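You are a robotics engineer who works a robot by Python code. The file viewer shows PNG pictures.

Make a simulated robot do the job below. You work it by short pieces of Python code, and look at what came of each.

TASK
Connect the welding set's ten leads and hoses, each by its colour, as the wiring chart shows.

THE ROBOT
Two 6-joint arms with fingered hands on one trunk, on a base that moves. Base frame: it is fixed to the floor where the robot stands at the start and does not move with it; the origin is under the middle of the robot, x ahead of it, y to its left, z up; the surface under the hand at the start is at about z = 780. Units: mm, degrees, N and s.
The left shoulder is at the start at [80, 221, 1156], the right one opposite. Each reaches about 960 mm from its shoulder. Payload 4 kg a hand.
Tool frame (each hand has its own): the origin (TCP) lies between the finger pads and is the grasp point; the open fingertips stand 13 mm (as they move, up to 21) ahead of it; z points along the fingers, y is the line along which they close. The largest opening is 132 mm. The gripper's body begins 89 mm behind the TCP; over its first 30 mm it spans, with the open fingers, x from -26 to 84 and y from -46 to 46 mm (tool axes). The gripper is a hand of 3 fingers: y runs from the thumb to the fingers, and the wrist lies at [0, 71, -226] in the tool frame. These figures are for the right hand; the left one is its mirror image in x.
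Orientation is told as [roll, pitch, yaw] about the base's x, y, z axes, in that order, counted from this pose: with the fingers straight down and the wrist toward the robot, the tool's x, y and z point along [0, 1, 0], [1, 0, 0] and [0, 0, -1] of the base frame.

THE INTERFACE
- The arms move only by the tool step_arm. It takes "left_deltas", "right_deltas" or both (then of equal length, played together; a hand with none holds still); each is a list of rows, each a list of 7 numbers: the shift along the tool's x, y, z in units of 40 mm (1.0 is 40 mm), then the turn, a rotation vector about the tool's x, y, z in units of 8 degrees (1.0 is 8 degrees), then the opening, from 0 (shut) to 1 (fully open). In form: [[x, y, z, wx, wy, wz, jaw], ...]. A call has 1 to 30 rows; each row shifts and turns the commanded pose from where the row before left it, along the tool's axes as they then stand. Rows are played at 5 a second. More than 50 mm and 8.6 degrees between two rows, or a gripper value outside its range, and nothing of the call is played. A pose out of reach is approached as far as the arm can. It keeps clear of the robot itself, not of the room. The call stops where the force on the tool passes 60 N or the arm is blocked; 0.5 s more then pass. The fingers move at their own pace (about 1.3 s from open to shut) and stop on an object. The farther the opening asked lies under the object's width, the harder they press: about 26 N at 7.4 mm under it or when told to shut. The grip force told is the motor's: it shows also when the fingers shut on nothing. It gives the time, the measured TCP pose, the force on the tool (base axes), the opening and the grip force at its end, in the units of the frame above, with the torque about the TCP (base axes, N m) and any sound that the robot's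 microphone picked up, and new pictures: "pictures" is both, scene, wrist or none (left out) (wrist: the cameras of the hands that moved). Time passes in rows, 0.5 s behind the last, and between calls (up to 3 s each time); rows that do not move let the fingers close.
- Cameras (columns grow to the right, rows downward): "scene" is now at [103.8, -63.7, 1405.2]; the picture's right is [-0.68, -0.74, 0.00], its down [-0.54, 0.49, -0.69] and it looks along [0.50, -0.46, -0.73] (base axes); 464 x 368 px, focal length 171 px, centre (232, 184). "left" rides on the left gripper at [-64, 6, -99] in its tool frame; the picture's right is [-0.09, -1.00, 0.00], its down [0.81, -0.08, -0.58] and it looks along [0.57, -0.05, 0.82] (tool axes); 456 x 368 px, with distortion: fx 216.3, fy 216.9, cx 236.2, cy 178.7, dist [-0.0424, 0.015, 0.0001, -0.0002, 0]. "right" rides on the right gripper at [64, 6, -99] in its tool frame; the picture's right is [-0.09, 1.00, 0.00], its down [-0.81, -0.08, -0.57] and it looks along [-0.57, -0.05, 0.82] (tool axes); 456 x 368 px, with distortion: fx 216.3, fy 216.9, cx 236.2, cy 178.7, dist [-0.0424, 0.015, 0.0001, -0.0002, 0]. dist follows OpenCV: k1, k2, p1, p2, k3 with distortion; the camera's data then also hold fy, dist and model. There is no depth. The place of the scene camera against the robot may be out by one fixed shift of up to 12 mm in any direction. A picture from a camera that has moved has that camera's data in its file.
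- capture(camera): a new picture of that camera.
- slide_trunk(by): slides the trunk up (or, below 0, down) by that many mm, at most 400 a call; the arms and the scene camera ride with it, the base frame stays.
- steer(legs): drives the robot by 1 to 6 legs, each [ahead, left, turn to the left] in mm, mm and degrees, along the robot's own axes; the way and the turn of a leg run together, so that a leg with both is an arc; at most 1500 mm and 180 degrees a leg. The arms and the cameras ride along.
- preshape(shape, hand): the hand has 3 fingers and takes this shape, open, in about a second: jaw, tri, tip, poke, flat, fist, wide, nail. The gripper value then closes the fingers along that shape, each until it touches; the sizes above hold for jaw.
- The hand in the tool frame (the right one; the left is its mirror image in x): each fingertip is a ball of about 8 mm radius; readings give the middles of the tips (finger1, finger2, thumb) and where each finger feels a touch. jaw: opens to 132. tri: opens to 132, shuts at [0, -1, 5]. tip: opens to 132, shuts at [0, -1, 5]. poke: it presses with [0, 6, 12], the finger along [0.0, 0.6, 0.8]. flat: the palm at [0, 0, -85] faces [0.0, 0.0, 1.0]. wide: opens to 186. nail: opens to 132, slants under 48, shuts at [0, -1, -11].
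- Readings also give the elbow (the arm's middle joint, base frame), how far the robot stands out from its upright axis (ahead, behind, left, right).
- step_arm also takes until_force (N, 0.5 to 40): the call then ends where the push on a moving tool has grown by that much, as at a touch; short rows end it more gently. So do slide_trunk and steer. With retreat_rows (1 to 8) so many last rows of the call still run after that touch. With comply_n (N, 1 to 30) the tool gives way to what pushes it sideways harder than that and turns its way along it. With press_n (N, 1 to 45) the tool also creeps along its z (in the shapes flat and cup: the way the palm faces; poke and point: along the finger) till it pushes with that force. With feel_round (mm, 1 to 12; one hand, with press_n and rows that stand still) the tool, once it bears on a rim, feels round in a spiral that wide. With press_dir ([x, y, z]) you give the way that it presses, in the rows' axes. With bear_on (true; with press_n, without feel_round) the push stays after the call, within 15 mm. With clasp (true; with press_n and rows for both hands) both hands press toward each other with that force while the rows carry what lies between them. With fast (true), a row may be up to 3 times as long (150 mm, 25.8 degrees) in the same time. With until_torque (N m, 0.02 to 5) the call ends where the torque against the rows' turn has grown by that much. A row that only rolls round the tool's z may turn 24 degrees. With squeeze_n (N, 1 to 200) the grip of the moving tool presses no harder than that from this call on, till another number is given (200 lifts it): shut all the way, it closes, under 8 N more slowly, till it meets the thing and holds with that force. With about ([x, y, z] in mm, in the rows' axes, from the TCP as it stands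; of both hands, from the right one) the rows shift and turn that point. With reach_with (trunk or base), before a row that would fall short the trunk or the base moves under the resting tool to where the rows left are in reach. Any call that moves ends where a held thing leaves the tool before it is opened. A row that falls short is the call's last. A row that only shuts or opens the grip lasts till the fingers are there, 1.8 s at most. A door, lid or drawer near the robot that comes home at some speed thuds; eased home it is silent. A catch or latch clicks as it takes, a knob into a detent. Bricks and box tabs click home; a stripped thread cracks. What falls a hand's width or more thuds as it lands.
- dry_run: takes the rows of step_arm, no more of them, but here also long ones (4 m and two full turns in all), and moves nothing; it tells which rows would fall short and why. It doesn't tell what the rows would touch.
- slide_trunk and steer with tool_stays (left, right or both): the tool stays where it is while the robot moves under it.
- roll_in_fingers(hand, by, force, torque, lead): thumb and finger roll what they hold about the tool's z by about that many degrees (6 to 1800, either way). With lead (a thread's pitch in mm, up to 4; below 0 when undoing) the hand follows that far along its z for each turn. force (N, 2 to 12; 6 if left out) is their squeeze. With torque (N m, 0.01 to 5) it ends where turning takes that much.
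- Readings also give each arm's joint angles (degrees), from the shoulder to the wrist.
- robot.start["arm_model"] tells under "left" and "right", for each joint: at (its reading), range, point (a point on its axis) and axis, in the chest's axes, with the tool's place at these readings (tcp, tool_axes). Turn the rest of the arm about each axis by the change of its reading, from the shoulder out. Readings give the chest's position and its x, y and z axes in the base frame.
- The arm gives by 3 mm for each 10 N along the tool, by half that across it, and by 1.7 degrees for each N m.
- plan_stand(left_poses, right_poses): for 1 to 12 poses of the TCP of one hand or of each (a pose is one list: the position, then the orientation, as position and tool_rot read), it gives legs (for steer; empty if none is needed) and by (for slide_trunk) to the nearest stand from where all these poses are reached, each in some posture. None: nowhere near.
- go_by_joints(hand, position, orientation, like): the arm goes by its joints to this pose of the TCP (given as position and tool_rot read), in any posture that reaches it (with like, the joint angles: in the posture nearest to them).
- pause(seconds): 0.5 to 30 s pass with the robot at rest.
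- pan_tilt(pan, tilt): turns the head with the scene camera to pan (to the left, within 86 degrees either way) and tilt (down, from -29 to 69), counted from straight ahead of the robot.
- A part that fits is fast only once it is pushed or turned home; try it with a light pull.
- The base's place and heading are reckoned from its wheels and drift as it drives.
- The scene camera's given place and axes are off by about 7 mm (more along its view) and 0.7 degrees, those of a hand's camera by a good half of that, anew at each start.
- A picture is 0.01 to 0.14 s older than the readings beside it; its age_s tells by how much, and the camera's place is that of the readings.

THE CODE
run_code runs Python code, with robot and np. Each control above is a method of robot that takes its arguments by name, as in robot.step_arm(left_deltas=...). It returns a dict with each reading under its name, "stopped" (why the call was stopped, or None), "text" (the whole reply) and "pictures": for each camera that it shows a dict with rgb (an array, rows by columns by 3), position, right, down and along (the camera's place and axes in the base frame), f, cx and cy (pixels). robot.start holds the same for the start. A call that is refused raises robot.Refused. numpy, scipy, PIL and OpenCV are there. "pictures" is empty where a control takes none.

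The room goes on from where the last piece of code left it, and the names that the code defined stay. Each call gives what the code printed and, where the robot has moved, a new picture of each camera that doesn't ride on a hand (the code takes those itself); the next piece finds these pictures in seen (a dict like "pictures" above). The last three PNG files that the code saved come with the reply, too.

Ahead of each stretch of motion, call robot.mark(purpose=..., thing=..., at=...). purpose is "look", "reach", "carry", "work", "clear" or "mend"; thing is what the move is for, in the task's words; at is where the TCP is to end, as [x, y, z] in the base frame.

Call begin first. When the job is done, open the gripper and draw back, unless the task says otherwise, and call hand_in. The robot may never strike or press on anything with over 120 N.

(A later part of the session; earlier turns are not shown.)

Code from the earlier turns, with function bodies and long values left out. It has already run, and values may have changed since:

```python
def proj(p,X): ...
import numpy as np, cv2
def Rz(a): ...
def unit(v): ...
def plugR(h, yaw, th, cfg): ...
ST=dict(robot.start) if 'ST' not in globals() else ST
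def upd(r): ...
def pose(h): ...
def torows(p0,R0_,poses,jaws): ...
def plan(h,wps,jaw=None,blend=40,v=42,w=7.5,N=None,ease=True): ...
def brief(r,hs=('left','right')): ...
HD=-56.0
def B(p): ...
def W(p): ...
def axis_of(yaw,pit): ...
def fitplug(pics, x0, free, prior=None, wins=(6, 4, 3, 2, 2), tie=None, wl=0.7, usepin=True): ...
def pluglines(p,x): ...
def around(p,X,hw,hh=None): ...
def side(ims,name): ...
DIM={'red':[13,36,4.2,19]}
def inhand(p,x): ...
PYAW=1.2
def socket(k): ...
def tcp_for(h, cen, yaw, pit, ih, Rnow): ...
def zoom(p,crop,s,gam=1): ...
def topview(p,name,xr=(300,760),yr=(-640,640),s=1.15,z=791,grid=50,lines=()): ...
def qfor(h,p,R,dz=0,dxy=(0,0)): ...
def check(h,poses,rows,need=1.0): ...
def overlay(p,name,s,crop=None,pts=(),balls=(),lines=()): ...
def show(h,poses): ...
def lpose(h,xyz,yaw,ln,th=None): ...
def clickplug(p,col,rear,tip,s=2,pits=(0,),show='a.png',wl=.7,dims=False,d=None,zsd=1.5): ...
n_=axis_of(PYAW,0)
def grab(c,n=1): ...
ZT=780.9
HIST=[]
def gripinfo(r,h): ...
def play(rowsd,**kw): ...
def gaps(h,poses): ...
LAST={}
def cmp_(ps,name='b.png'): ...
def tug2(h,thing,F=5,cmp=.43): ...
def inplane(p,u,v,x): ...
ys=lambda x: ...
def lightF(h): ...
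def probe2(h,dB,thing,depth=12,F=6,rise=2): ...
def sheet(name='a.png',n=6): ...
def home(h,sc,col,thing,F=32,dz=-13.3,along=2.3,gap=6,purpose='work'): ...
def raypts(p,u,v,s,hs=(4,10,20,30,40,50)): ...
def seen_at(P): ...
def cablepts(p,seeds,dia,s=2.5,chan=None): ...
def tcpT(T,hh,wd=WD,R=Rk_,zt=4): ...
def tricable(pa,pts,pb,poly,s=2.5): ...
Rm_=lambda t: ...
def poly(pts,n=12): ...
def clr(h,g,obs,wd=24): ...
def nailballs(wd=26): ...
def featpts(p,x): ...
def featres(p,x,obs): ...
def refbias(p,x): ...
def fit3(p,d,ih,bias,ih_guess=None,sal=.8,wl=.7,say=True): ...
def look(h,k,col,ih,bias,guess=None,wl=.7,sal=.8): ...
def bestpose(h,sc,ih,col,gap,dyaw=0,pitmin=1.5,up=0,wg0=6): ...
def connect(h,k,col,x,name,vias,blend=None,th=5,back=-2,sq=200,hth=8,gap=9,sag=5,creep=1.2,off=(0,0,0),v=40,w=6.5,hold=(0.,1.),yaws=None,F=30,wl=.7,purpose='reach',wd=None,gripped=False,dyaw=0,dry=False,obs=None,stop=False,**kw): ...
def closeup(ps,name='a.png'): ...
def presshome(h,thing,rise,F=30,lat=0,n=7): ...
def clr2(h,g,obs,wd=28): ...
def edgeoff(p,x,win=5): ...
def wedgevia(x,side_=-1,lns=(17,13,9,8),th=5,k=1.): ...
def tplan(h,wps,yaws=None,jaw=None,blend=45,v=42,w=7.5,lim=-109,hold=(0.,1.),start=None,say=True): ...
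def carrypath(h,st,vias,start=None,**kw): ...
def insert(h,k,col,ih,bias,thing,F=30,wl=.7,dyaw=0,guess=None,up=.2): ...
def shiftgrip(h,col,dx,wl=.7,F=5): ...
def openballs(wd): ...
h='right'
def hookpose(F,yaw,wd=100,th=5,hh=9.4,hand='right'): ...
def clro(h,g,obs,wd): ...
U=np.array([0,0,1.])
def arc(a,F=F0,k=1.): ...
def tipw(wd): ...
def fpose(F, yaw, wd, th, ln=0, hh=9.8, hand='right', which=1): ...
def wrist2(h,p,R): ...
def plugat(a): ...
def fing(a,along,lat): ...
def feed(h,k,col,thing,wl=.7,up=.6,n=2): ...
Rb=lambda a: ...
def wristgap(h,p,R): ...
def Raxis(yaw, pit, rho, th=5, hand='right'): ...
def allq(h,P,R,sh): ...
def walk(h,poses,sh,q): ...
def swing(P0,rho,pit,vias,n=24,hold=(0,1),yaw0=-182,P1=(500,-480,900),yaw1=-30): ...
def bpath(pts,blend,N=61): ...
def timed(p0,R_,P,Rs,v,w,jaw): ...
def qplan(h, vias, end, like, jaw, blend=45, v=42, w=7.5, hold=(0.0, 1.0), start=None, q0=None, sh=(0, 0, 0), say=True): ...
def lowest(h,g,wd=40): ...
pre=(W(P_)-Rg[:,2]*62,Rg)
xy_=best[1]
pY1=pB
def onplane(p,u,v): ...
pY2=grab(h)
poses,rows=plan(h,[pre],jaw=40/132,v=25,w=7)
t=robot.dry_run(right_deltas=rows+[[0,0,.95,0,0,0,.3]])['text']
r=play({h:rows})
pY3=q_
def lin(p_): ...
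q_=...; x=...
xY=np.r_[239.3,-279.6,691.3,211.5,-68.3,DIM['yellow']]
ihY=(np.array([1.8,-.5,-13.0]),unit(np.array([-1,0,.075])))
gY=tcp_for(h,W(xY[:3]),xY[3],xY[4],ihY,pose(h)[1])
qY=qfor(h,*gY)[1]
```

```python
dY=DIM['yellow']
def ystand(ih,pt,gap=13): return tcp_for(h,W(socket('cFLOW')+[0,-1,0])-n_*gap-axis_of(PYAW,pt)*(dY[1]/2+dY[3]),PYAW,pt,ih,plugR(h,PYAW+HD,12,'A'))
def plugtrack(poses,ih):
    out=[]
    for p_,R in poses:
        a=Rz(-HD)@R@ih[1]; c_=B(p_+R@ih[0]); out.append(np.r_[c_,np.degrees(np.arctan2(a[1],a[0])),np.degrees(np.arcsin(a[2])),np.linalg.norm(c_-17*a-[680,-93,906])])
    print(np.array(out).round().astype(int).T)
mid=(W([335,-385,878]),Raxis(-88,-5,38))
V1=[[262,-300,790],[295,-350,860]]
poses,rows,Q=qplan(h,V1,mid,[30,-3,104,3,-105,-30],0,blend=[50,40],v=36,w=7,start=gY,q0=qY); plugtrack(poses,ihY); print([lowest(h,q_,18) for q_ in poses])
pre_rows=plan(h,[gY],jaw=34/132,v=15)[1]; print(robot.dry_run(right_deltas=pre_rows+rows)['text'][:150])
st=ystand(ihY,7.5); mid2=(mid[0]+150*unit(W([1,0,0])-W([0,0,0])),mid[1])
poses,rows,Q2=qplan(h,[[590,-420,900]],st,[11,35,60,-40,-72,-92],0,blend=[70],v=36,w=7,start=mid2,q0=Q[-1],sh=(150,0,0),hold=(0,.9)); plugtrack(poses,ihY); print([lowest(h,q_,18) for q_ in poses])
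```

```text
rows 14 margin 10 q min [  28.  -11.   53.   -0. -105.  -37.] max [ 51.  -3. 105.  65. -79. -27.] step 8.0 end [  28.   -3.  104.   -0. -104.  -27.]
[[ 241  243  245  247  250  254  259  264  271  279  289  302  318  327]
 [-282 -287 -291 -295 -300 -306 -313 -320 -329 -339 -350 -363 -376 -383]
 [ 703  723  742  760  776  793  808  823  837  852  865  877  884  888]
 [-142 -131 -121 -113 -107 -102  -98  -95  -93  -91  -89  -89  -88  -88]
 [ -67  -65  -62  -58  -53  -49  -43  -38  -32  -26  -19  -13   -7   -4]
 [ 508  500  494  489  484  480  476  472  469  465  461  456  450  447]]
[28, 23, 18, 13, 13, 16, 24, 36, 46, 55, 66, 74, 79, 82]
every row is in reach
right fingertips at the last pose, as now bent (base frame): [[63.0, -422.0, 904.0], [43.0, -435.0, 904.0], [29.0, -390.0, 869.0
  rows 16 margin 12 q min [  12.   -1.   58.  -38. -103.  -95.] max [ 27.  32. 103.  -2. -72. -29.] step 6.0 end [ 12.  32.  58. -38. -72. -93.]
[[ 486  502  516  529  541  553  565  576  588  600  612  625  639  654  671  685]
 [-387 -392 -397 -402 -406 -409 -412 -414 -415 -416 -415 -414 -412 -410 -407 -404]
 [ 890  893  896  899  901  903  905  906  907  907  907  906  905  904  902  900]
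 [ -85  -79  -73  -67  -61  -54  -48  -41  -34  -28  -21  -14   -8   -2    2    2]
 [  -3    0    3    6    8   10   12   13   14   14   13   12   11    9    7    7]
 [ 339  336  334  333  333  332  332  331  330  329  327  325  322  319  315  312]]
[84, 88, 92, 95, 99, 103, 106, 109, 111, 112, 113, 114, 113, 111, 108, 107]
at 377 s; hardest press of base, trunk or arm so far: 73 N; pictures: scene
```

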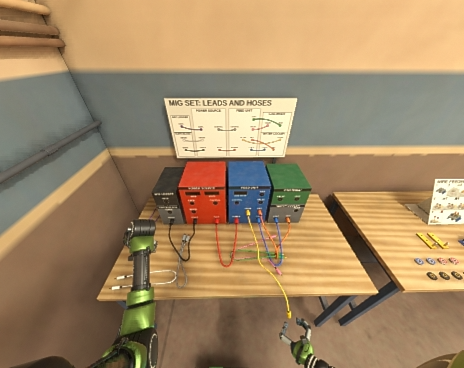

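```python
V1=[[246,-298,795],[288,-350,865]]
poses,rows=plan(h,[gY],jaw=32/132,v=15,w=5); check(h,poses,rows)
robot.mark(purpose='reach',thing='yellow plug, second end',at=gY[0].round().tolist())
r=play({h:rows}); gripinfo(r,h); pY4=grab(h); print(B(pose(h)[0]),B(gY[0]))
for ps_ in ([pY4],[lin(pY4)],[pY3,pY4]):
    x,e=fitplug(ps_,xY,range(5),wins=(6,4,3,2,2)); print(x[:5],'%.2f'%e,inhand(pY4,x))
x,e=fitplug([pY4],xY,range(5),wins=(6,4,3,2,2))
side([overlay(pY4,None,6,(150,100,330,260),lines=pluglines(pY4,x))],'a.png')
```

```text
right margin 30.1 end q [ 50.  -7.  49.  68. -77. -39.]
t 378.3 stopped: None {}
  right [87.1, -285.5, 684.0] [66.1, -8.8, -137.5] F [0.1, -0.2, 0.5] M [-0.04, -0.05, 0.01] w 32.1 g 0.0 q [ 50.5  -6.9  48.   67.6 -77.6 -39.5]
  >> right joints allow a turn about the tool's z of: [30.0, -100.0]
  >> hardest press of base, trunk or arm so far: 73 N
  >> stops so far: 2
  t 378.3 width 32.1 tips [[11.7, 23.0, -10.5], [-12.3, 22.2, -11.2], [-0.2, -24.4, -11.8]] touch None F [ 0.2 -0.   0.5] M [ 2. -6.  1.]
[ 250.5 -279.1  683.9] [ 250.5 -279.6  684.5]
[ 240.7 -279.6  689.4  211.1  -67.8] 0.16 (array([  1.1,  -0.1, -11.2]), array([-1. , -0. ,  0.1]))
[ 241.4 -279.6  688.2  210.7  -66.4] 0.27 (array([  0.3,  -0.2, -10.1]), array([-1.,  0.,  0.]))
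[ 240.5 -279.6  689.7  211.   -67.8] 0.25 (array([  1.3,  -0.1, -11.5]), array([-1. , -0. ,  0.1]))
at 378 s; hardest press of base, trunk or arm so far: 73 N; pictures: scene, a.png
```

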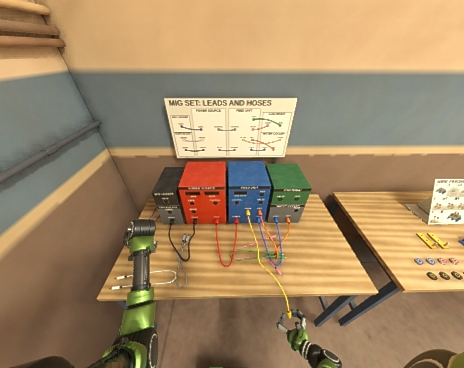

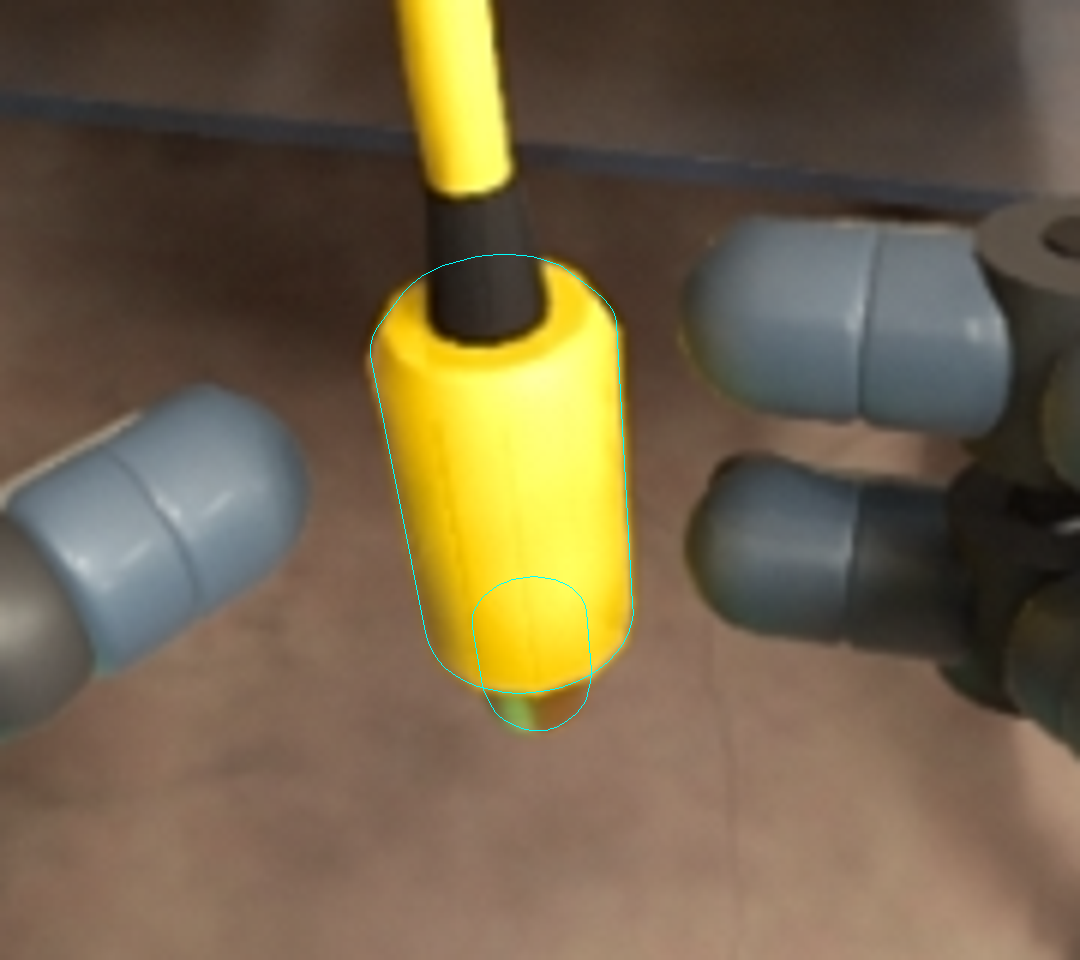

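```python
for r_,kw in HIST:
    if 305<r_['time']<329 and r_['right_gripper_width']<22: print(r_['time'],r_['right_gripper_width'],r_['right_fingertips'],r_.get('right_touch'))
```

```text
313.0 15.9 [[12.4, 15.8, -10.8], [-11.9, 14.7, -11.8], [0.1, -15.1, -13.5]] [[9.8, 11.1, -11.0], [-11.2, 9.7, -11.2], [-0.4, -9.1, -14.0]]
315.5 17.5 [[12.0, 14.4, -11.1], [-11.9, 14.7, -11.8], [0.3, -14.8, -14.6]] [[10.6, 10.5, -13.3], [-10.5, 9.8, -11.6], [-0.4, -9.1, -14.2]]
321.8 16.6 [[12.4, 15.2, -11.8], [-11.8, 14.8, -12.1], [0.3, -15.7, -14.1]] [[10.2, 10.0, -12.9], [-12.1, 10.7, -11.0], [-0.9, -10.3, -13.1]]
323.4 16.6 [[12.4, 15.2, -11.8], [-11.8, 14.8, -12.1], [0.3, -15.7, -14.1]] [[11.6, 9.9, -12.8], [-12.0, 9.1, -10.7], [0.1, -9.8, -14.8]]
325.3 17.0 [[12.4, 15.2, -11.8], [-11.8, 14.8, -12.1], [0.3, -15.7, -14.1]] [[11.7, 9.4, -11.6], [-11.2, 8.9, -12.3], [0.1, -10.2, -13.7]]
327.4 17.3 [[12.4, 15.2, -11.8], [-11.8, 14.8, -12.1], [0.0, -15.0, -15.0]] [[11.1, 10.2, -11.8], [-12.3, 9.6, -11.2], [0.3, -10.0, -14.8]]
328.3 16.8 [[11.5, 15.6, -11.4], [-12.4, 15.3, -11.8], [0.0, -15.0, -15.0]] [[12.0, 10.1, -11.8], [-11.4, 10.4, -10.8], [0.4, -10.0, -15.1]]
at 378 s; hardest press of base, trunk or arm so far: 73 N; pictures: none, as the robot has not moved
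```

```python
def yellowB():
    robot.mark(purpose='reach',thing='yellow plug, second end',at=gY[0].round().tolist())
    r=play({h:[[-1.1/40,0,2.0/40,0,0,0,32/132],[0,0,0,0,0,0,32/132],[0,0,0,0,0,0,0],[0,0,0,0,0,0,0]]},squeeze_n=200); gripinfo(r,h)
    p_=grab(h); xo,e=fitplug([p_],x,range(5),wins=(5,3,2,2)); ih=inhand(p_,xo); print('  gripped',xo[:5],'%.2f'%e,ih[0],ih[1]*100)
    LAST.clear(); LAST.update(pics=[(p_,pluglines(p_,xo))],ih=ih,xo=xo); T=r['right_touch']
    if not (15.2<r['right_gripper_width']<18.7 and all(T) and -15<T[1][2]<-8.8 and T[0][0]>8.5 and -15.8<T[0][2]<-9): return 'grip doubtful'
    LAST['bias']=refbias(p_,xo)
    poses,rows,Q=qplan(h,V1,mid,[30,-3,104,3,-105,-30],0,blend=[50,40],v=38,w=7.3)
    st=ystand(ih,7); robot.mark(purpose='carry',thing='yellow plug to water cooler FLOW',at=st[0].round().tolist())
    r=play({h:rows}); gripinfo(r,h); LAST['pics'].append((grab(h),[]))
    if r['stopped'] or r['right_gripper_width']<14.5: return 'stopped'
    r=robot.steer(legs=[[150,0,0]]); upd(r); brief(r,(h,)); gripinfo(r,h); print(r['robot x, y, heading']); LAST['scene']=r['pictures']['scene']
    if r['stopped'] or r['right_gripper_width']<14.5: return 'stopped'
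    poses,rows,Q=qplan(h,[[590,-420,900]],st,[11,35,60,-40,-72,-92],0,blend=[70],v=38,w=7.3,hold=(0,.9)); assert gaps(h,poses)>12
    r=play({h:rows}); gripinfo(r,h)
    if r['stopped']: return 'stopped'
    res=insert(h,'cFLOW','yellow',ih,LAST['bias'],'yellow plug into water cooler FLOW',wl=.4,guess=(ih[0]+[0,0,.5],ih[1]))
    if res=='snap': tug2(h,'yellow plug in water cooler FLOW',F=7,cmp=.5); LAST['pics'].append((grab(h),[]))
    return res
try: print(yellowB())
finally: sheet(n=7)
```

```text
t 380.2 stopped: None {}
  right [87.2, -287.1, 680.8] [66.1, -8.8, -137.4] F [0.5, -0.4, -0.2] M [0.03, 0.02, -0.01] w 16.7 g 25.6 q [ 50.3  -6.2  46.9  67.9 -77.3 -39.8]
  >> left_mean force: [0.02, -0.32, -0.09]
  >> right_mean force: [-0.1, 0.02, -0.17]
  >> right_touch: [[12.0, 9.8, -14.7], [-11.7, 9.6, -11.8], [0.2, -9.0, -14.9]]
  >> right joints allow a turn about the tool's z of: [30.0, -100.0]
  >> hardest press of base, trunk or arm so far: 73 N
  >> stops so far: 2
  t 380.2 width 16.7 tips [[12.3, 15.1, -10.5], [-12.1, 15.0, -12.1], [-1.0, -14.6, -14.9]] touch [[12.0, 9.8, -14.7], [-11.7, 9.6, -11.8], [0.2, -9.0, -14.9]] F [ 0.6  0.2 -0.2] M [ 0.  4. -1.]
  gripped [ 239.1 -280.5  689.7  212.3  -68.7] 0.14 [  2.4  -0.4 -15.7] [-99.7   0.    8. ]
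  rows 13 margin 8 q min [  28.  -12.   52.   -0. -107.  -38.] max [ 52.  -3. 106.  64. -80. -27.] step 9.0 end [  28.   -3.  104.   -0. -104.  -27.]
t 383.3 stopped: None {}
  right [45.0, -412.2, 880.2] [1.3, -38.0, -58.0] F [0.0, 0.9, -0.9] M [-0.08, 0.0, -0.01] w 15.4 g 25.7 q [  28.4   -3.5  105.4    0.1 -104.   -27. ]
  >> right_touch: [[11.0, 9.0, -13.3], [-11.0, 8.2, -11.2], [0.3, -10.5, -14.2]]
  >> right joints allow a turn about the tool's z of: [200.0, -130.0]
  >> hardest press of base, trunk or arm so far: 73 N
  >> stops so far: 2
  t 383.3 width 15.4 tips [[12.3, 13.8, -10.9], [-12.1, 15.0, -12.1], [-0.2, -16.0, -13.2]] touch [[11.0, 9.0, -13.3], [-11.0, 8.2, -11.2], [0.3, -10.5, -14.2]] F [-0.7  0.5 -0.9] M [-4. -7. -1.]
t 385.3 stopped: None {}
  right [125.5, -532.9, 878.0] [1.3, -38.0, -57.9] F [-0.6, -0.3, -1.1] M [-0.02, 0.0, 0.03] w 15.3 g 25.8 q [  28.4   -3.5  105.3    0.1 -103.9  -27.1]
  >> right_touch: [[11.4, 8.6, -13.8], [-10.7, 9.8, -10.4], [-0.1, -10.2, -14.5]]
  >> hardest press of base, trunk or arm so far: 73 N
  >> stops so far: 2
  t 385.3 width 15.3 tips [[12.3, 13.8, -10.9], [-12.1, 15.0, -12.1], [-0.2, -16.0, -13.2]] touch [[11.4, 8.6, -13.8], [-10.7, 9.8, -10.4], [-0.1, -10.2, -14.5]] F [-0.1 -0.7 -1.1] M [-1. -2.  3.]
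[174.7, 85.8, -55.6]
  rows 16 margin 12 q min [  12.   -2.   56.  -38. -103.  -95.] max [ 28.  33. 104.  -2. -72. -30.] step 6.0 end [ 12.  33.  56. -38. -72. -93.]
t 389.2 stopped: None {}
  right [230.6, -718.2, 887.4] [-11.7, 0.1, 36.0] F [0.5, 0.5, 0.1] M [0.01, 0.01, -0.04] w 15.4 g 25.6 q [ 11.7  32.4  57.6 -38.2 -72.4 -92.9]
  >> right_touch: [[11.0, 8.0, -13.8], [-10.7, 9.0, -11.2], [0.5, -10.2, -14.2]]
  >> right joints allow a turn about the tool's z of: [60.0, -60.0]
  >> hardest press of base, trunk or arm so far: 73 N
  >> stops so far: 2
  t 389.2 width 15.4 tips [[12.8, 14.7, -12.9], [-11.8, 13.4, -11.5], [-0.2, -16.0, -13.2]] touch [[11.0, 8.0, -13.8], [-10.7, 9.0, -11.2], [0.5, -10.2, -14.2]] F [-0.1  0.7  0.1] M [-0.  1. -4.]
  held [ 685.1 -403.9  902.5    1.5    5.5] err 0.52 tip [ 715.7 -403.1  905.5] in hand [  2.3  -1.8 -15.2] dpitch -1.5 res [ 0.   0.  -0.2 -0.5 -0.2]
  socket [ 727.  -404.6  905. ] ring err 0.10 n 72 to go [11.3 -1.4 -0.4]
  shift [ 8.4 -1.9 -0.2] pitch 5.0 tilt 11.1 wrist gap 12 rows 3
t 390.5 stopped: None {}
  right [232.9, -727.1, 887.5] [-11.3, 0.1, 36.6] F [0.6, -0.2, -0.1] M [-0.04, 0.03, 0.0] w 15.4 g 26.1 q [ 11.8  34.6  53.9 -38.4 -71.2 -92.9]
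  >> right_touch: [[10.2, 8.5, -14.8], [-10.9, 9.0, -10.1], [0.2, -10.0, -14.3]]
  >> right joints allow a turn about the tool's z of: [50.0, -60.0]
  >> hardest press of base, trunk or arm so far: 73 N
  >> stops so far: 2
  t 390.5 width 15.4 tips [[12.8, 14.7, -12.9], [-11.8, 13.4, -11.5], [-0.2, -16.0, -13.2]] touch [[10.2, 8.5, -14.8], [-10.9, 9.0, -10.1], [0.2, -10.0, -14.3]] F [ 0.5  0.4 -0.1] M [-5. -2.  0.]
  held [ 694.  -407.5  901.8    2.     5. ] err 0.24 tip [ 724.6 -406.5  904.5] in hand [  2.3  -1.8 -15.3] dpitch -1.5 res [ 0.   0.  -0.2 -0.5 -0.2]
  socket [ 727.3 -405.9  904.3] ring err 0.08 n 67 to go [ 2.7  0.6 -0.1]
t 391.5 stopped: None {}
  right [237.1, -733.1, 887.5] [-11.2, 0.1, 36.6] F [-1.5, 4.6, 0.7] M [-0.09, -0.07, 0.04] w 15.3 g 25.9 q [ 11.6  36.5  50.6 -38.7 -70.2 -91.8]
  >> right_touch: [[11.3, 10.2, -12.8], [-10.0, 9.1, -12.3], [-0.1, -9.9, -14.9]]
  >> right joints allow a turn about the tool's z of: [40.0, -60.0]
  >> hardest press of base, trunk or arm so far: 73 N
  >> stops so far: 2
  went [6.6 0.8 0.3] F [-4.7  1.3  0.7] M [  0.8 -11.4   4. ]
  t 391.5 width 15.3 tips [[12.8, 14.7, -12.9], [-11.8, 13.4, -11.5], [-0.2, -16.0, -13.2]] touch [[11.3, 10.2, -12.8], [-10.0, 9.1, -12.3], [-0.1, -9.9, -14.9]] F [-4.7  1.3  0.7] M [  1. -11.   4.]
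  held [ 701.5 -406.5  902.5    2.4    7.3] err 0.29 tip [ 732.  -405.2  906.4] in hand [  2.3  -1.9 -15.4] dpitch 0.8 res [ 0.   0.  -0.2 -0.6  0.1]
  socket [ 727.5 -405.4  904.7] ring err 0.09 n 57 to go [-4.5 -0.2 -1.7]
t 393.3 stopped: None {'heard': 'snap'}
  right [242.6, -740.2, 890.4] [-10.8, 0.0, 36.9] F [-16.4, 24.6, 1.8] M [-0.3, -0.23, 0.22] w 15.6 g 25.9 q [ 11.4  40.2  43.9 -39.4 -68.3 -90.2]
  >> left_mean force: [-0.12, -0.19, -0.01]
  >> right_mean force: [-11.43, 19.7, 0.62]
  >> right_touch: [[11.6, 9.2, -14.0], [-14.4, 10.2, -10.4], [-0.1, -9.4, -14.1]]
  >> right joints allow a turn about the tool's z of: [20.0, -60.0]
  >> heard: snap
  >> hardest press of base, trunk or arm so far: 73 N
  >> stops so far: 2
  t 393.3 width 15.6 tips [[12.8, 14.7, -12.9], [-11.9, 14.4, -12.3], [0.6, -15.0, -14.0]] touch [[11.6, 9.2, -14.0], [-14.4, 10.2, -10.4], [-0.1, -9.4, -14.1]] F [-29.6   0.2   1.8] M [  2. -38.  22.]
  went [8.  0.2 2.6] snap
t 394.3 stopped: None {}
  right [242.4, -740.0, 889.7] [-11.5, -0.1, 37.2] F [0.7, -5.4, 0.0] M [0.08, -0.01, -0.02] w 15.3 g 25.7 q [ 11.6  37.2  49.8 -38.6 -69.6 -91.9]
  >> right_touch: [[10.6, 9.5, -13.8], [-11.5, 10.2, -10.8], [-1.0, -9.8, -14.6]]
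  >> right joints allow a turn about the tool's z of: [40.0, -60.0]
  >> hardest press of base, trunk or arm so far: 73 N
  >> stops so far: 2
  pull: commanded 18.3, went [-0.8  0.8 -0. ] F [ 4.9 -2.4  0. ] width 15.3
snap
at 394 s; hardest press of base, trunk or arm so far: 73 N; pictures: scene
```

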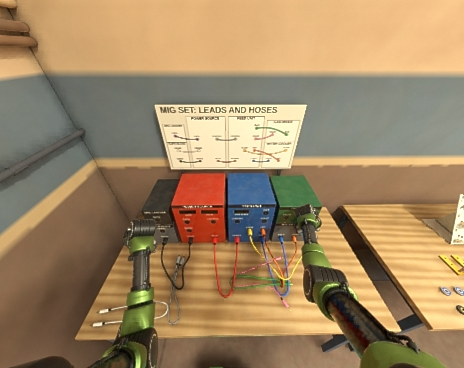

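```python
sheet(n=7); pS4=grab('scene',4); topview(pS4,'b.png',xr=(300,760),yr=(-460,120),s=2.4); zoom(grab(h),(0,0,456,368),2.5,.8).save('c.png')
```

```text
at 394 s; hardest press of base, trunk or arm so far: 73 N; pictures: b.png, c.png
```

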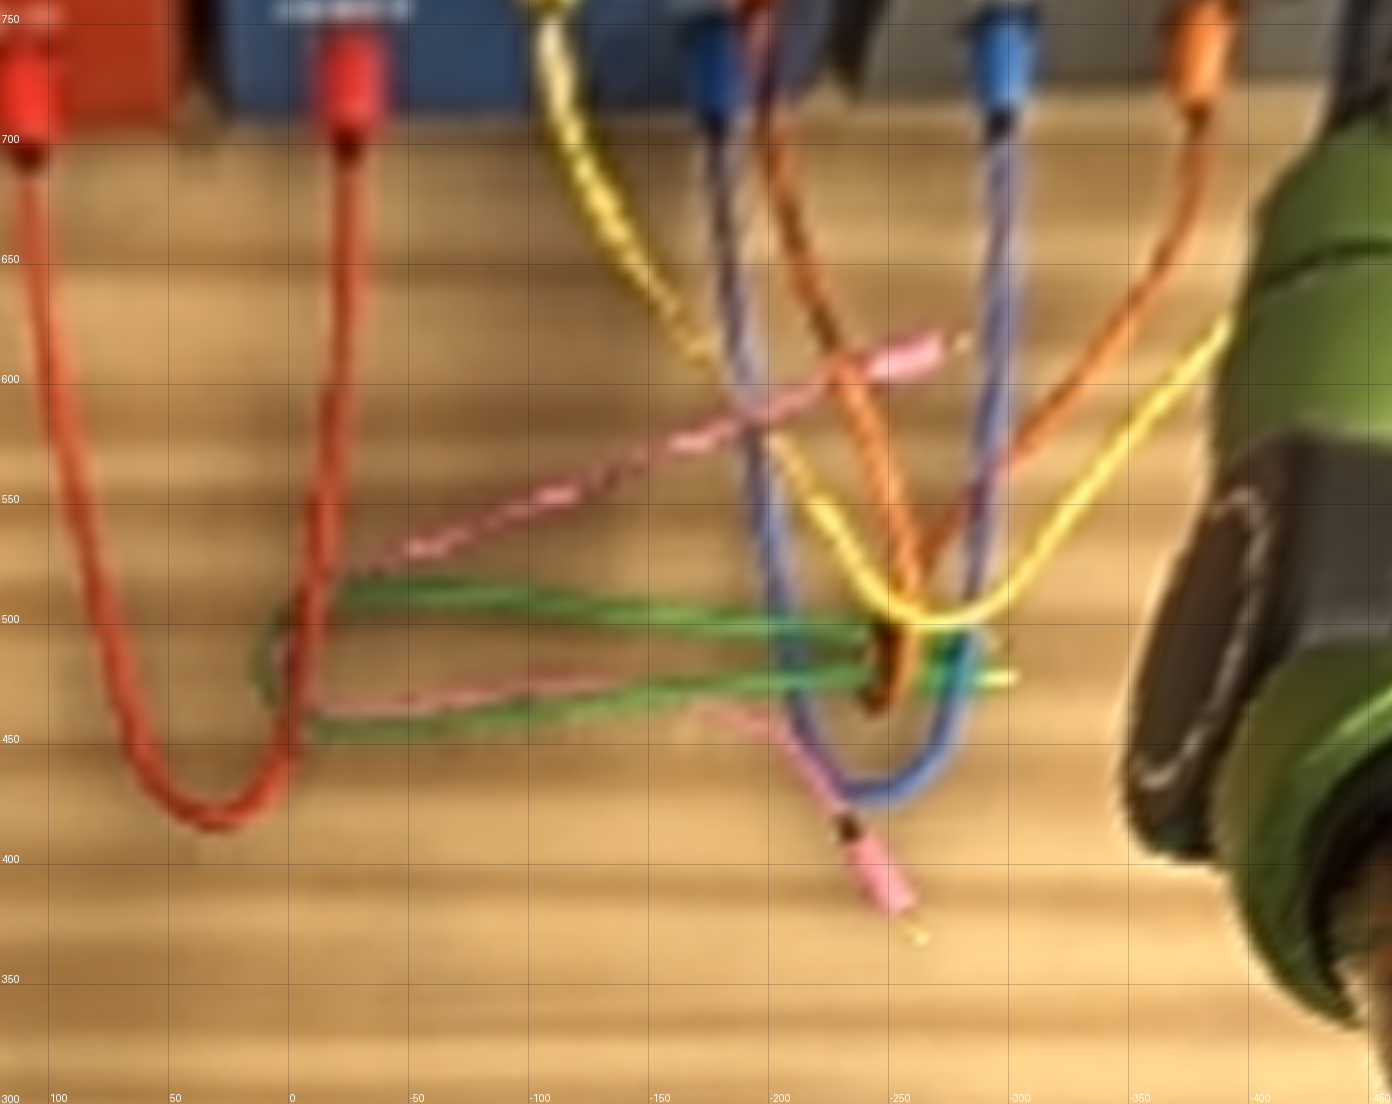

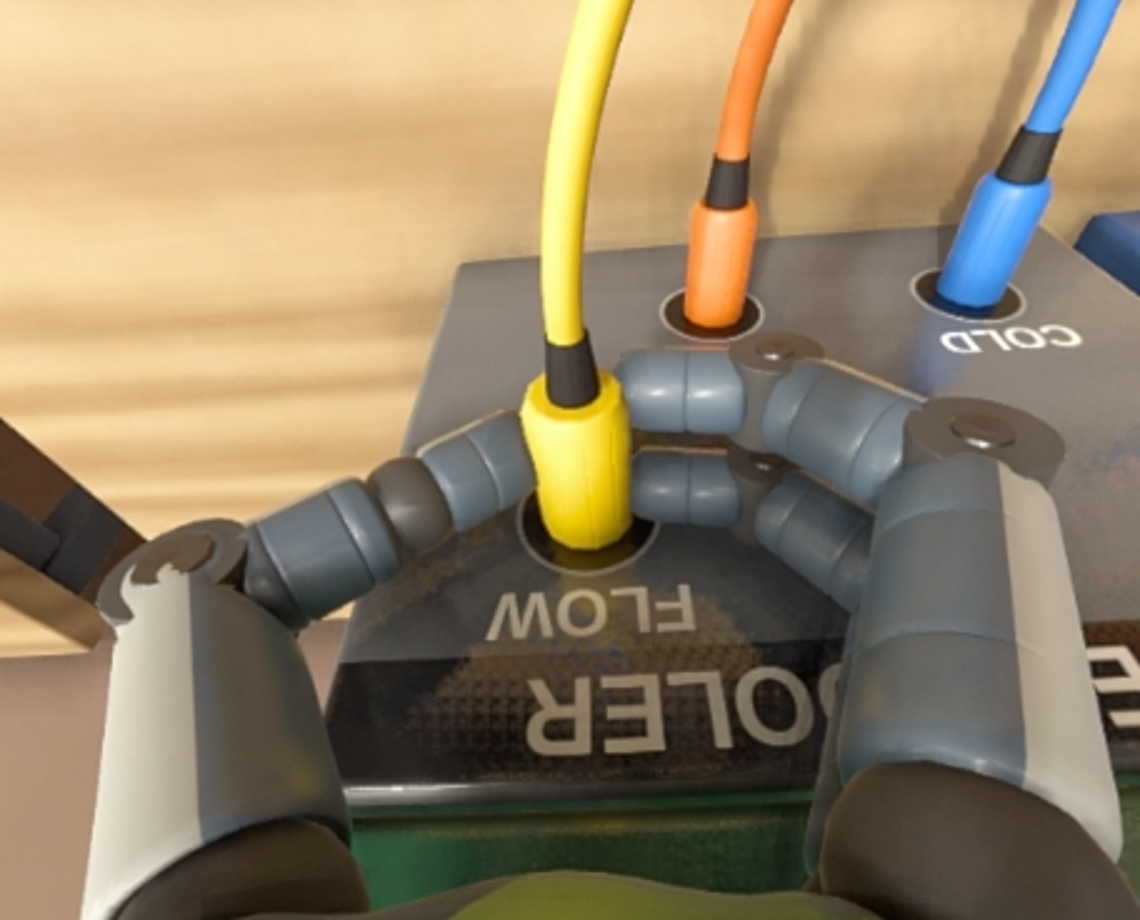

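```python
print(ST['chest position'])
for dz in (40,70,100,130):
    out=[]
    for k in ('fVALVE','gVALVE','fGAS','gGAS','fCONTROL','pCONTROL'):
        s_=socket(k); out.append((k,[int(qfor(h,*lpose(h,s_+[dx,0,-12],2,0,8),dz=dz)[0]) for dx in (-48,-8)]))
    print(dz,out)
    print('   table',[(xy,yw,int(qfor(h,*lpose(h,[*xy,779],yw,6,5),dz=dz)[0])) for xy,yw in (((350,-50),-80),((420,-110),-65),((490,-100),-50),((395,-246),-150))])
    print('   hook',[int(qfor(h,*fpose(F_,yw,100,0,14,8.3,which=2),dz=dz)[0]) for F_,yw in (((487,-35),50),((400,-22),45),((335,60),30),((322,175),20))])
```

```text
[178.5, 78.3, 1444.6]
40 [('fVALVE', [18, 23]), ('gVALVE', [22, 26]), ('fGAS', [11, 15]), ('gGAS', [29, 33]), ('fCONTROL', [15, 17]), ('pCONTROL', [-99, -99])]
   table [((350, -50), -80, 2), ((420, -110), -65, 2), ((490, -100), -50, 9), ((395, -246), -150, 10)]
   hook [38, 30, 18, 19]
70 [('fVALVE', [22, 28]), ('gVALVE', [26, 30]), ('fGAS', [14, 19]), ('gGAS', [33, 37]), ('fCONTROL', [19, -99]), ('pCONTROL', [-99, -99])]
   table [((350, -50), -80, 8), ((420, -110), -65, 8), ((490, -100), -50, 16), ((395, -246), -150, 15)]
   hook [43, 35, 23, 26]
100 [('fVALVE', [26, 24]), ('gVALVE', [29, 34]), ('fGAS', [18, 23]), ('gGAS', [37, 31]), ('fCONTROL', [22, -99]), ('pCONTROL', [-99, -99])]
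   table [((350, -50), -80, 13), ((420, -110), -65, 15), ((490, -100), -50, 23), ((395, -246), -150, 21)]
   hook [48, 40, 29, 16]
130 [('fVALVE', [31, -99]), ('gVALVE', [34, 28]), ('fGAS', [22, 27]), ('gGAS', [41, 20]), ('fCONTROL', [-99, -99]), ('pCONTROL', [-99, -99])]
   table [((350, -50), -80, 20), ((420, -110), -65, 22), ((490, -100), -50, -99), ((395, -246), -150, 27)]
   hook [41, 45, 35, -99]
at 394 s; hardest press of base, trunk or arm so far: 73 N; pictures: none, as the robot has not moved
```

```python
def letgo(h,thing,wd=32,up=24,back=14,cmp=.43):
    p0,R_=pose(h); F=np.array(ST[h+'_ft_force']); pc=p0-cmp*F*(np.linalg.norm(F)>2.5)
    poses=[(p0-R_[:,2]*up*k-n_*back*k,R_) for k in (.45,1)]; rows=[[0,0,0,0,0,0,wd/132]]+torows(pc,R_,poses,[wd/132]*2)
    robot.mark(purpose='clear',thing=thing,at=poses[-1][0].round().tolist()); return play({h:rows})
r=letgo(h,'yellow plug'); assert not r['stopped']
r=robot.slide_trunk(by=85); upd(r); print(r['chest position'],B(pose(h)[0]),B(pose('left')[0]))
hk0=fpose((487,-35),50,100,0,14,8.3,which=2); vw=lpose(h,[445,-270,900],32,6,3)
poses,rows=plan(h,[(W([580,-350,965]),lpose(h,[0,0,0],14,2,7)[1]),vw],jaw=100/132,blend=60); check(h,poses,rows)
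robot.mark(purpose='reach',thing='bends of the green and pink leads',at=hk0[0].round().tolist())
r=play({h:rows}); pT1=grab(h,3); zoom(pT1,(0,0,456,368),3,.8).save('a.png')
```

```text
t 397.4 stopped: None {}
  right [230.1, -724.5, 913.1] [-11.2, 0.0, 37.1] F [-0.1, 0.4, -0.1] M [0.0, -0.01, -0.01] w 32.4 g 0.1 q [ 12.1  33.   60.8 -37.2 -74.9 -96.9]
  >> right joints allow a turn about the tool's z of: [70.0, -60.0]
  >> hardest press of base, trunk or arm so far: 73 N
  >> stops so far: 2
[178.1, 79.8, 1529.5] [ 693.9 -405.2  997.8] [ 554.  402. 1055.]
right margin 36.7 end q [   3.   -7.  100.  -27.  -72. -120.]
t 401.4 stopped: None {}
  right [204.2, -443.0, 902.4] [-2.9, -5.9, 65.8] F [0.4, 0.1, -0.2] M [0.03, 0.02, -0.01] w 100.4 g 0.1 q [   3.3   -7.1  100.3  -27.4  -72.2 -119.9]
  >> right joints allow a turn about the tool's z of: [70.0, -40.0]
  >> hardest press of base, trunk or arm so far: 73 N
  >> stops so far: 2
at 401 s; hardest press of base, trunk or arm so far: 73 N; pictures: scene, a.png
```

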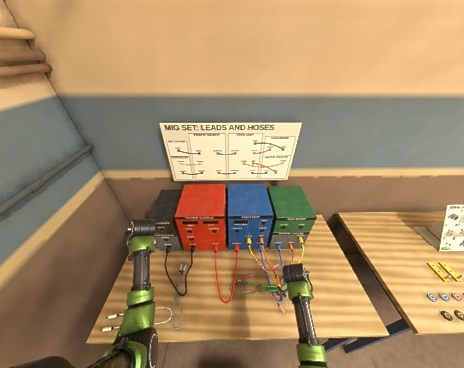

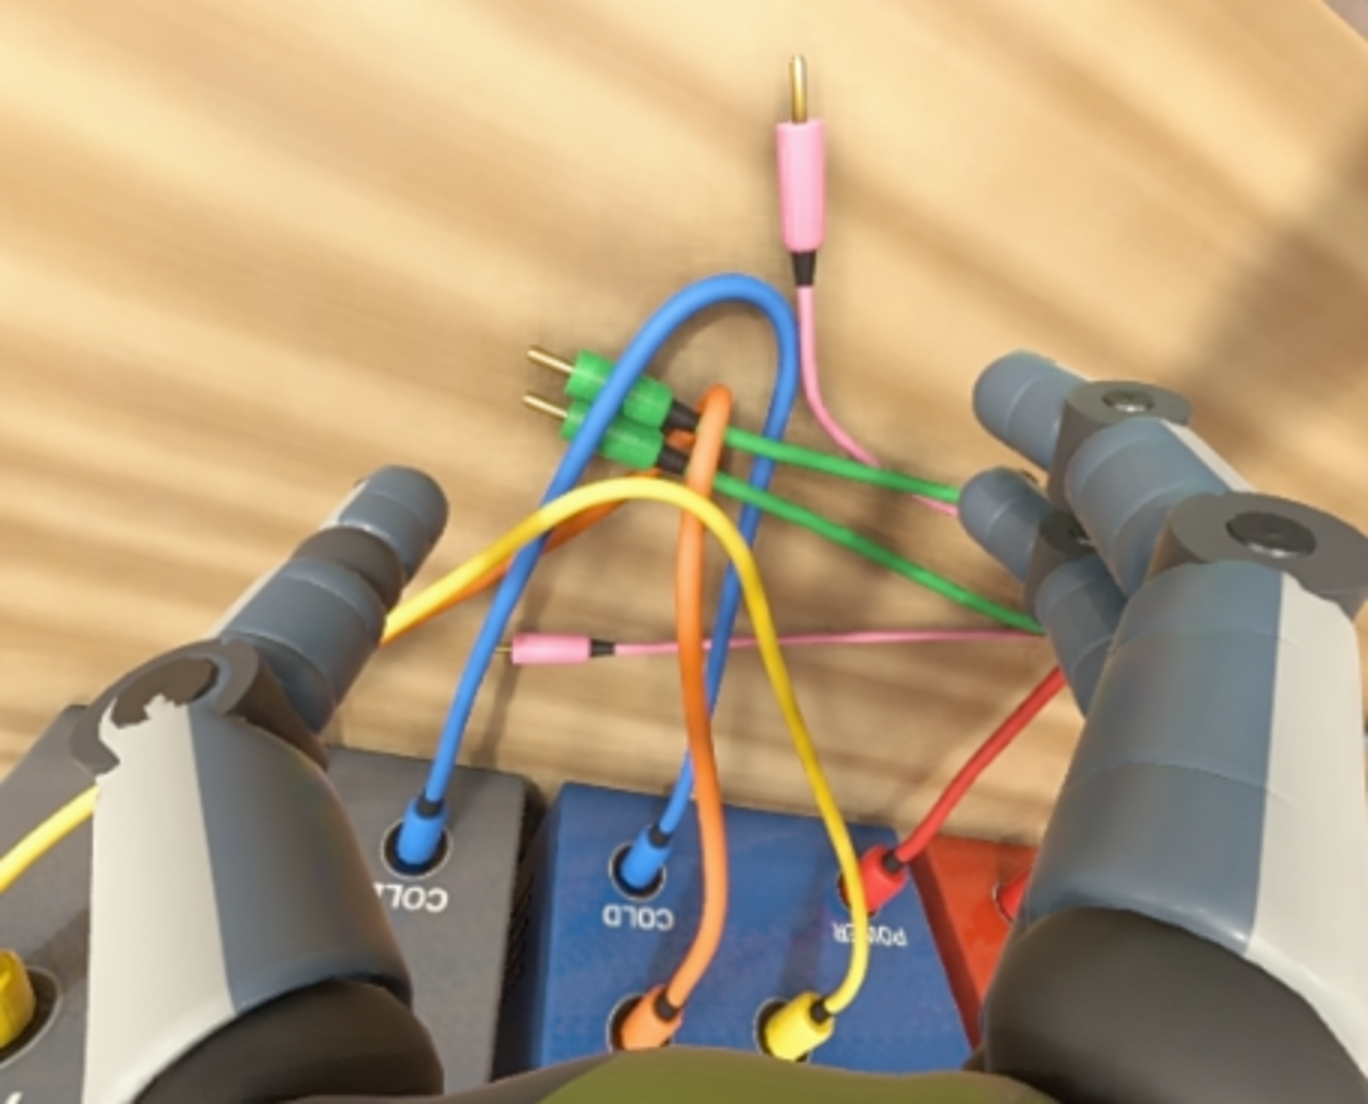

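```python
xp=clickplug(pT1,'pink',(803,250),(797,57),3,d=[7.3,35,2.4,18],dims=True,show='a.png')
for r0 in (6.8,7.3): print(clickplug(pT1,'pink',(803,250),(797,57),3,d=[r0,35,2.4,18],dims=True,show=None,wl=.4))
zoom(pT1,(165,85,300,185),10,.8).save('b.png')
```

```text
pink [ 398.3 -249.4  788.2 -146.9    0.     6.8   34.4    0.8   15.4] err 0.05 click length 50.7
pink [ 398.4 -249.3  787.7 -146.9    0.     6.9   34.8    0.8   15.5] err 0.06 click length 50.8
[ 398.4 -249.3  787.7 -146.9    0.     6.9   34.8    0.8   15.5]
pink [ 398.4 -249.4  788.2 -146.9    0.     6.9   34.7    0.8   15.3] err 0.06 click length 50.7
[ 398.4 -249.4  788.2 -146.9    0.     6.9   34.7    0.8   15.3]
at 401 s; hardest press of base, trunk or arm so far: 73 N; pictures: a.png, b.png
```

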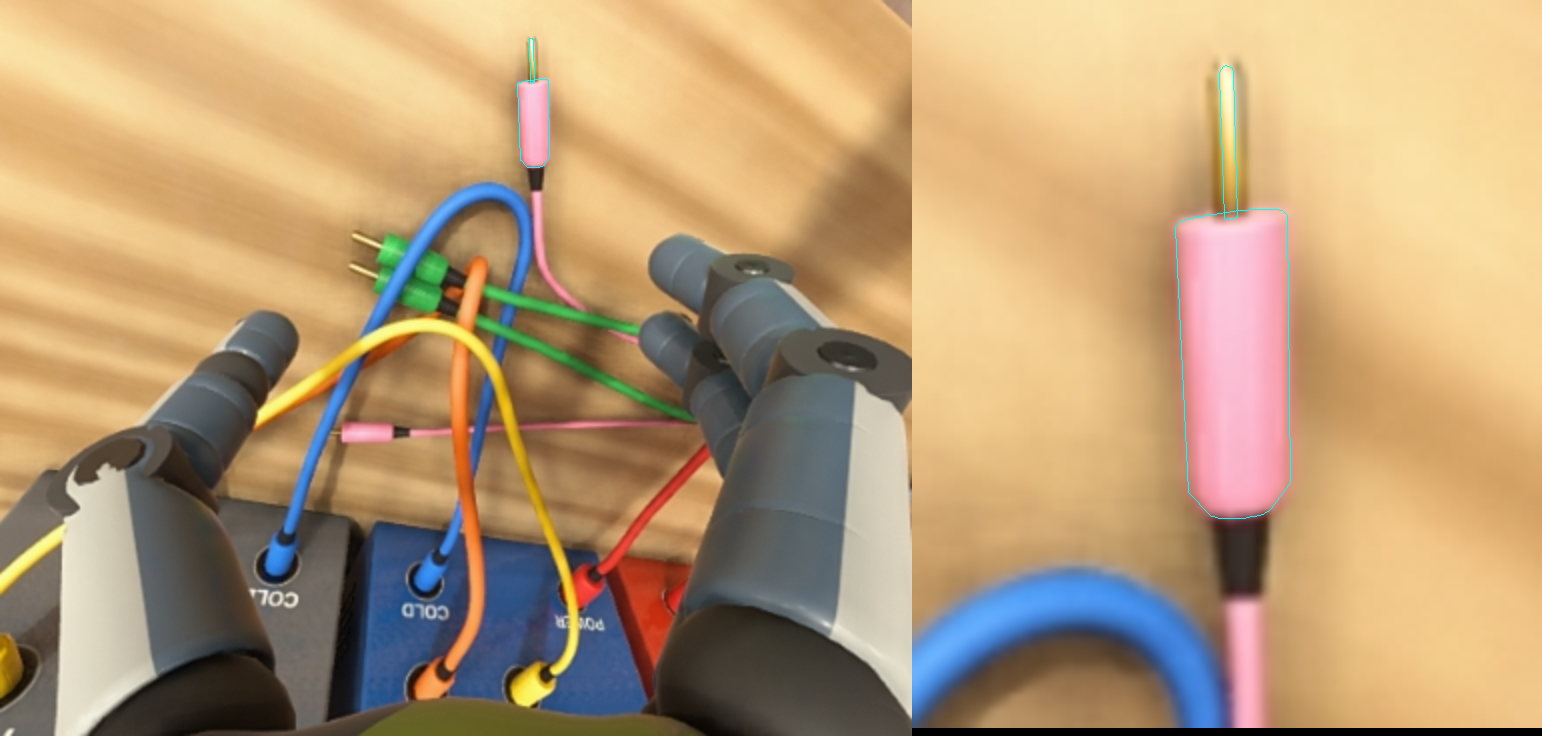

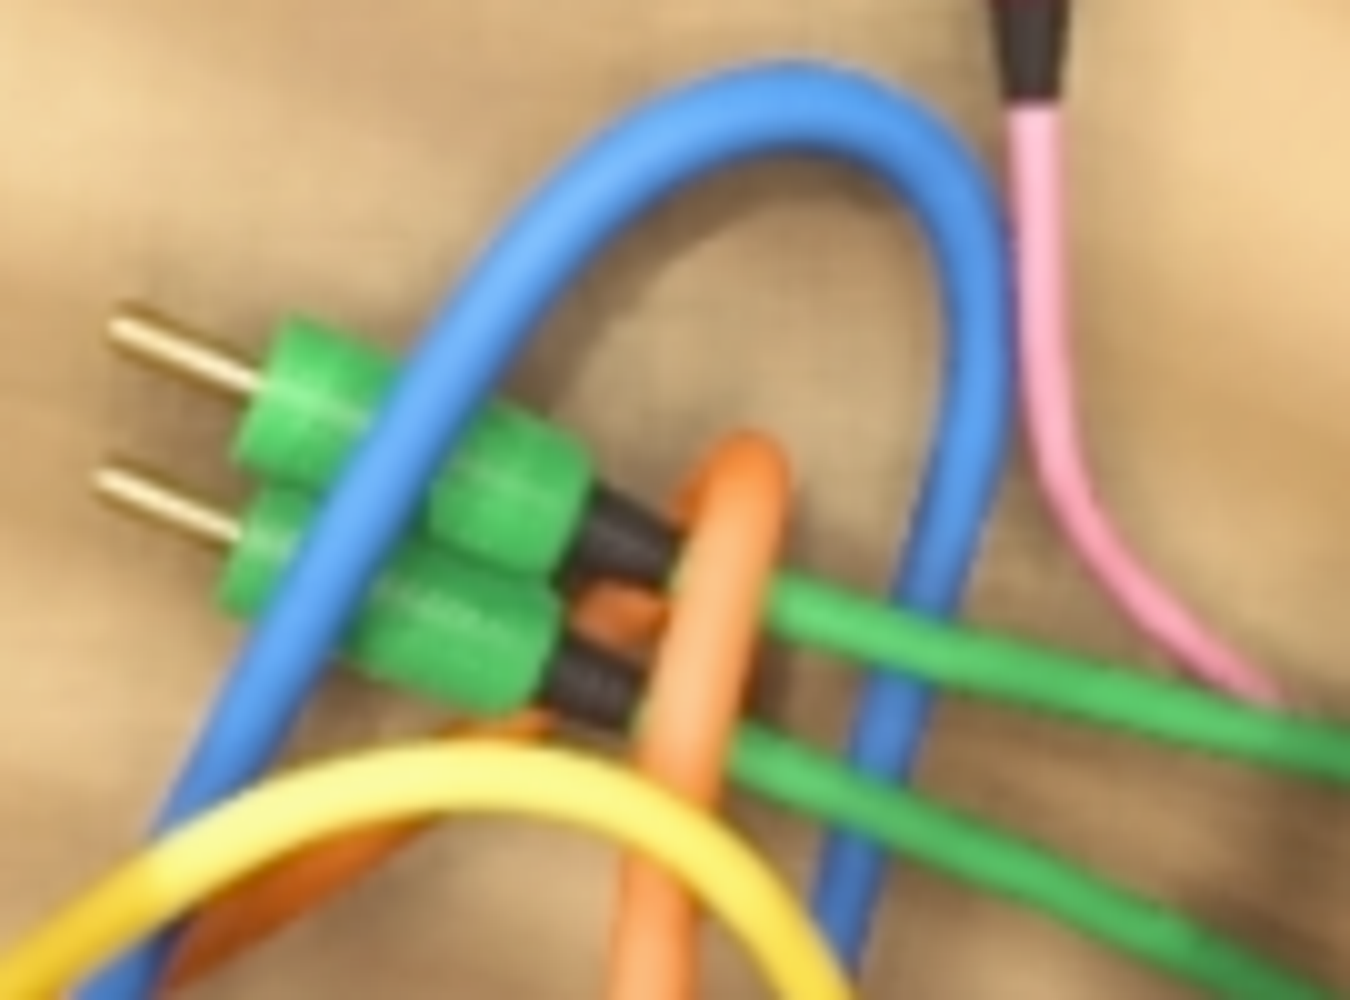

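```python
DIM['pink']=[6.9,34.7,2.2,15.8]
poses,rows=plan(h,[(hk0[0]+75*U+W([0,-30,0])-W([0,0,0]),hk0[1]),(hk0[0]+38*U,hk0[1])],jaw=100/132,blend=30); check(h,poses,rows); show(h,poses)
r=play({h:rows}); pT2=grab(h,3); gripinfo(r,h)
overlay(pT2,'a.png',3,pts=[W([487,-35,ZT+4])]); topview(pT2,'b.png',xr=(380,600),yr=(-200,100),s=4,z=ZT+3,grid=20)
```

```text
right margin 34.8 end q [ -32.    8.   74.  -26.  -75. -102.]
[[ 447  447  446  446  445  445  444  444  444]
 [-250 -212 -174 -137  -99  -62  -29   -7    1]
 [ 901  898  894  891  888  885  876  855  845]
 [  -2   -2   -1   -1   -1    0    0    0    0]
 [  -7   -8   -9  -10  -12  -13  -14  -14  -14]
 [ 123  126  129  132  135  138  140  140  140]
 [ 230  225  221  216  211  207  203  202  202]
 [   7    7    7    7    7    7    7    7    7]
 [ 105  101   97   93   90   86   77   56   45]]
t 404.4 stopped: None {}
  right [428.2, -290.5, 842.5] [-0.1, -14.1, 83.7] F [0.2, -0.2, -0.1] M [0.01, -0.03, 0.02] w 100.5 g 0.0 q [ -32.3    7.9   74.4  -25.6  -75.5 -102. ]
  >> right joints allow a turn about the tool's z of: [290.0, -50.0]
  >> hardest press of base, trunk or arm so far: 73 N
  >> stops so far: 2
  t 404.4 width 100.5 tips [[12.3, 58.4, 5.6], [-12.4, 58.2, 4.7], [-0.5, -59.5, 4.3]] touch None F [ 0.3  0.1 -0.1] M [ 3. -1.  2.]
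at 404 s; hardest press of base, trunk or arm so far: 73 N; pictures: scene, a.png, b.png
```

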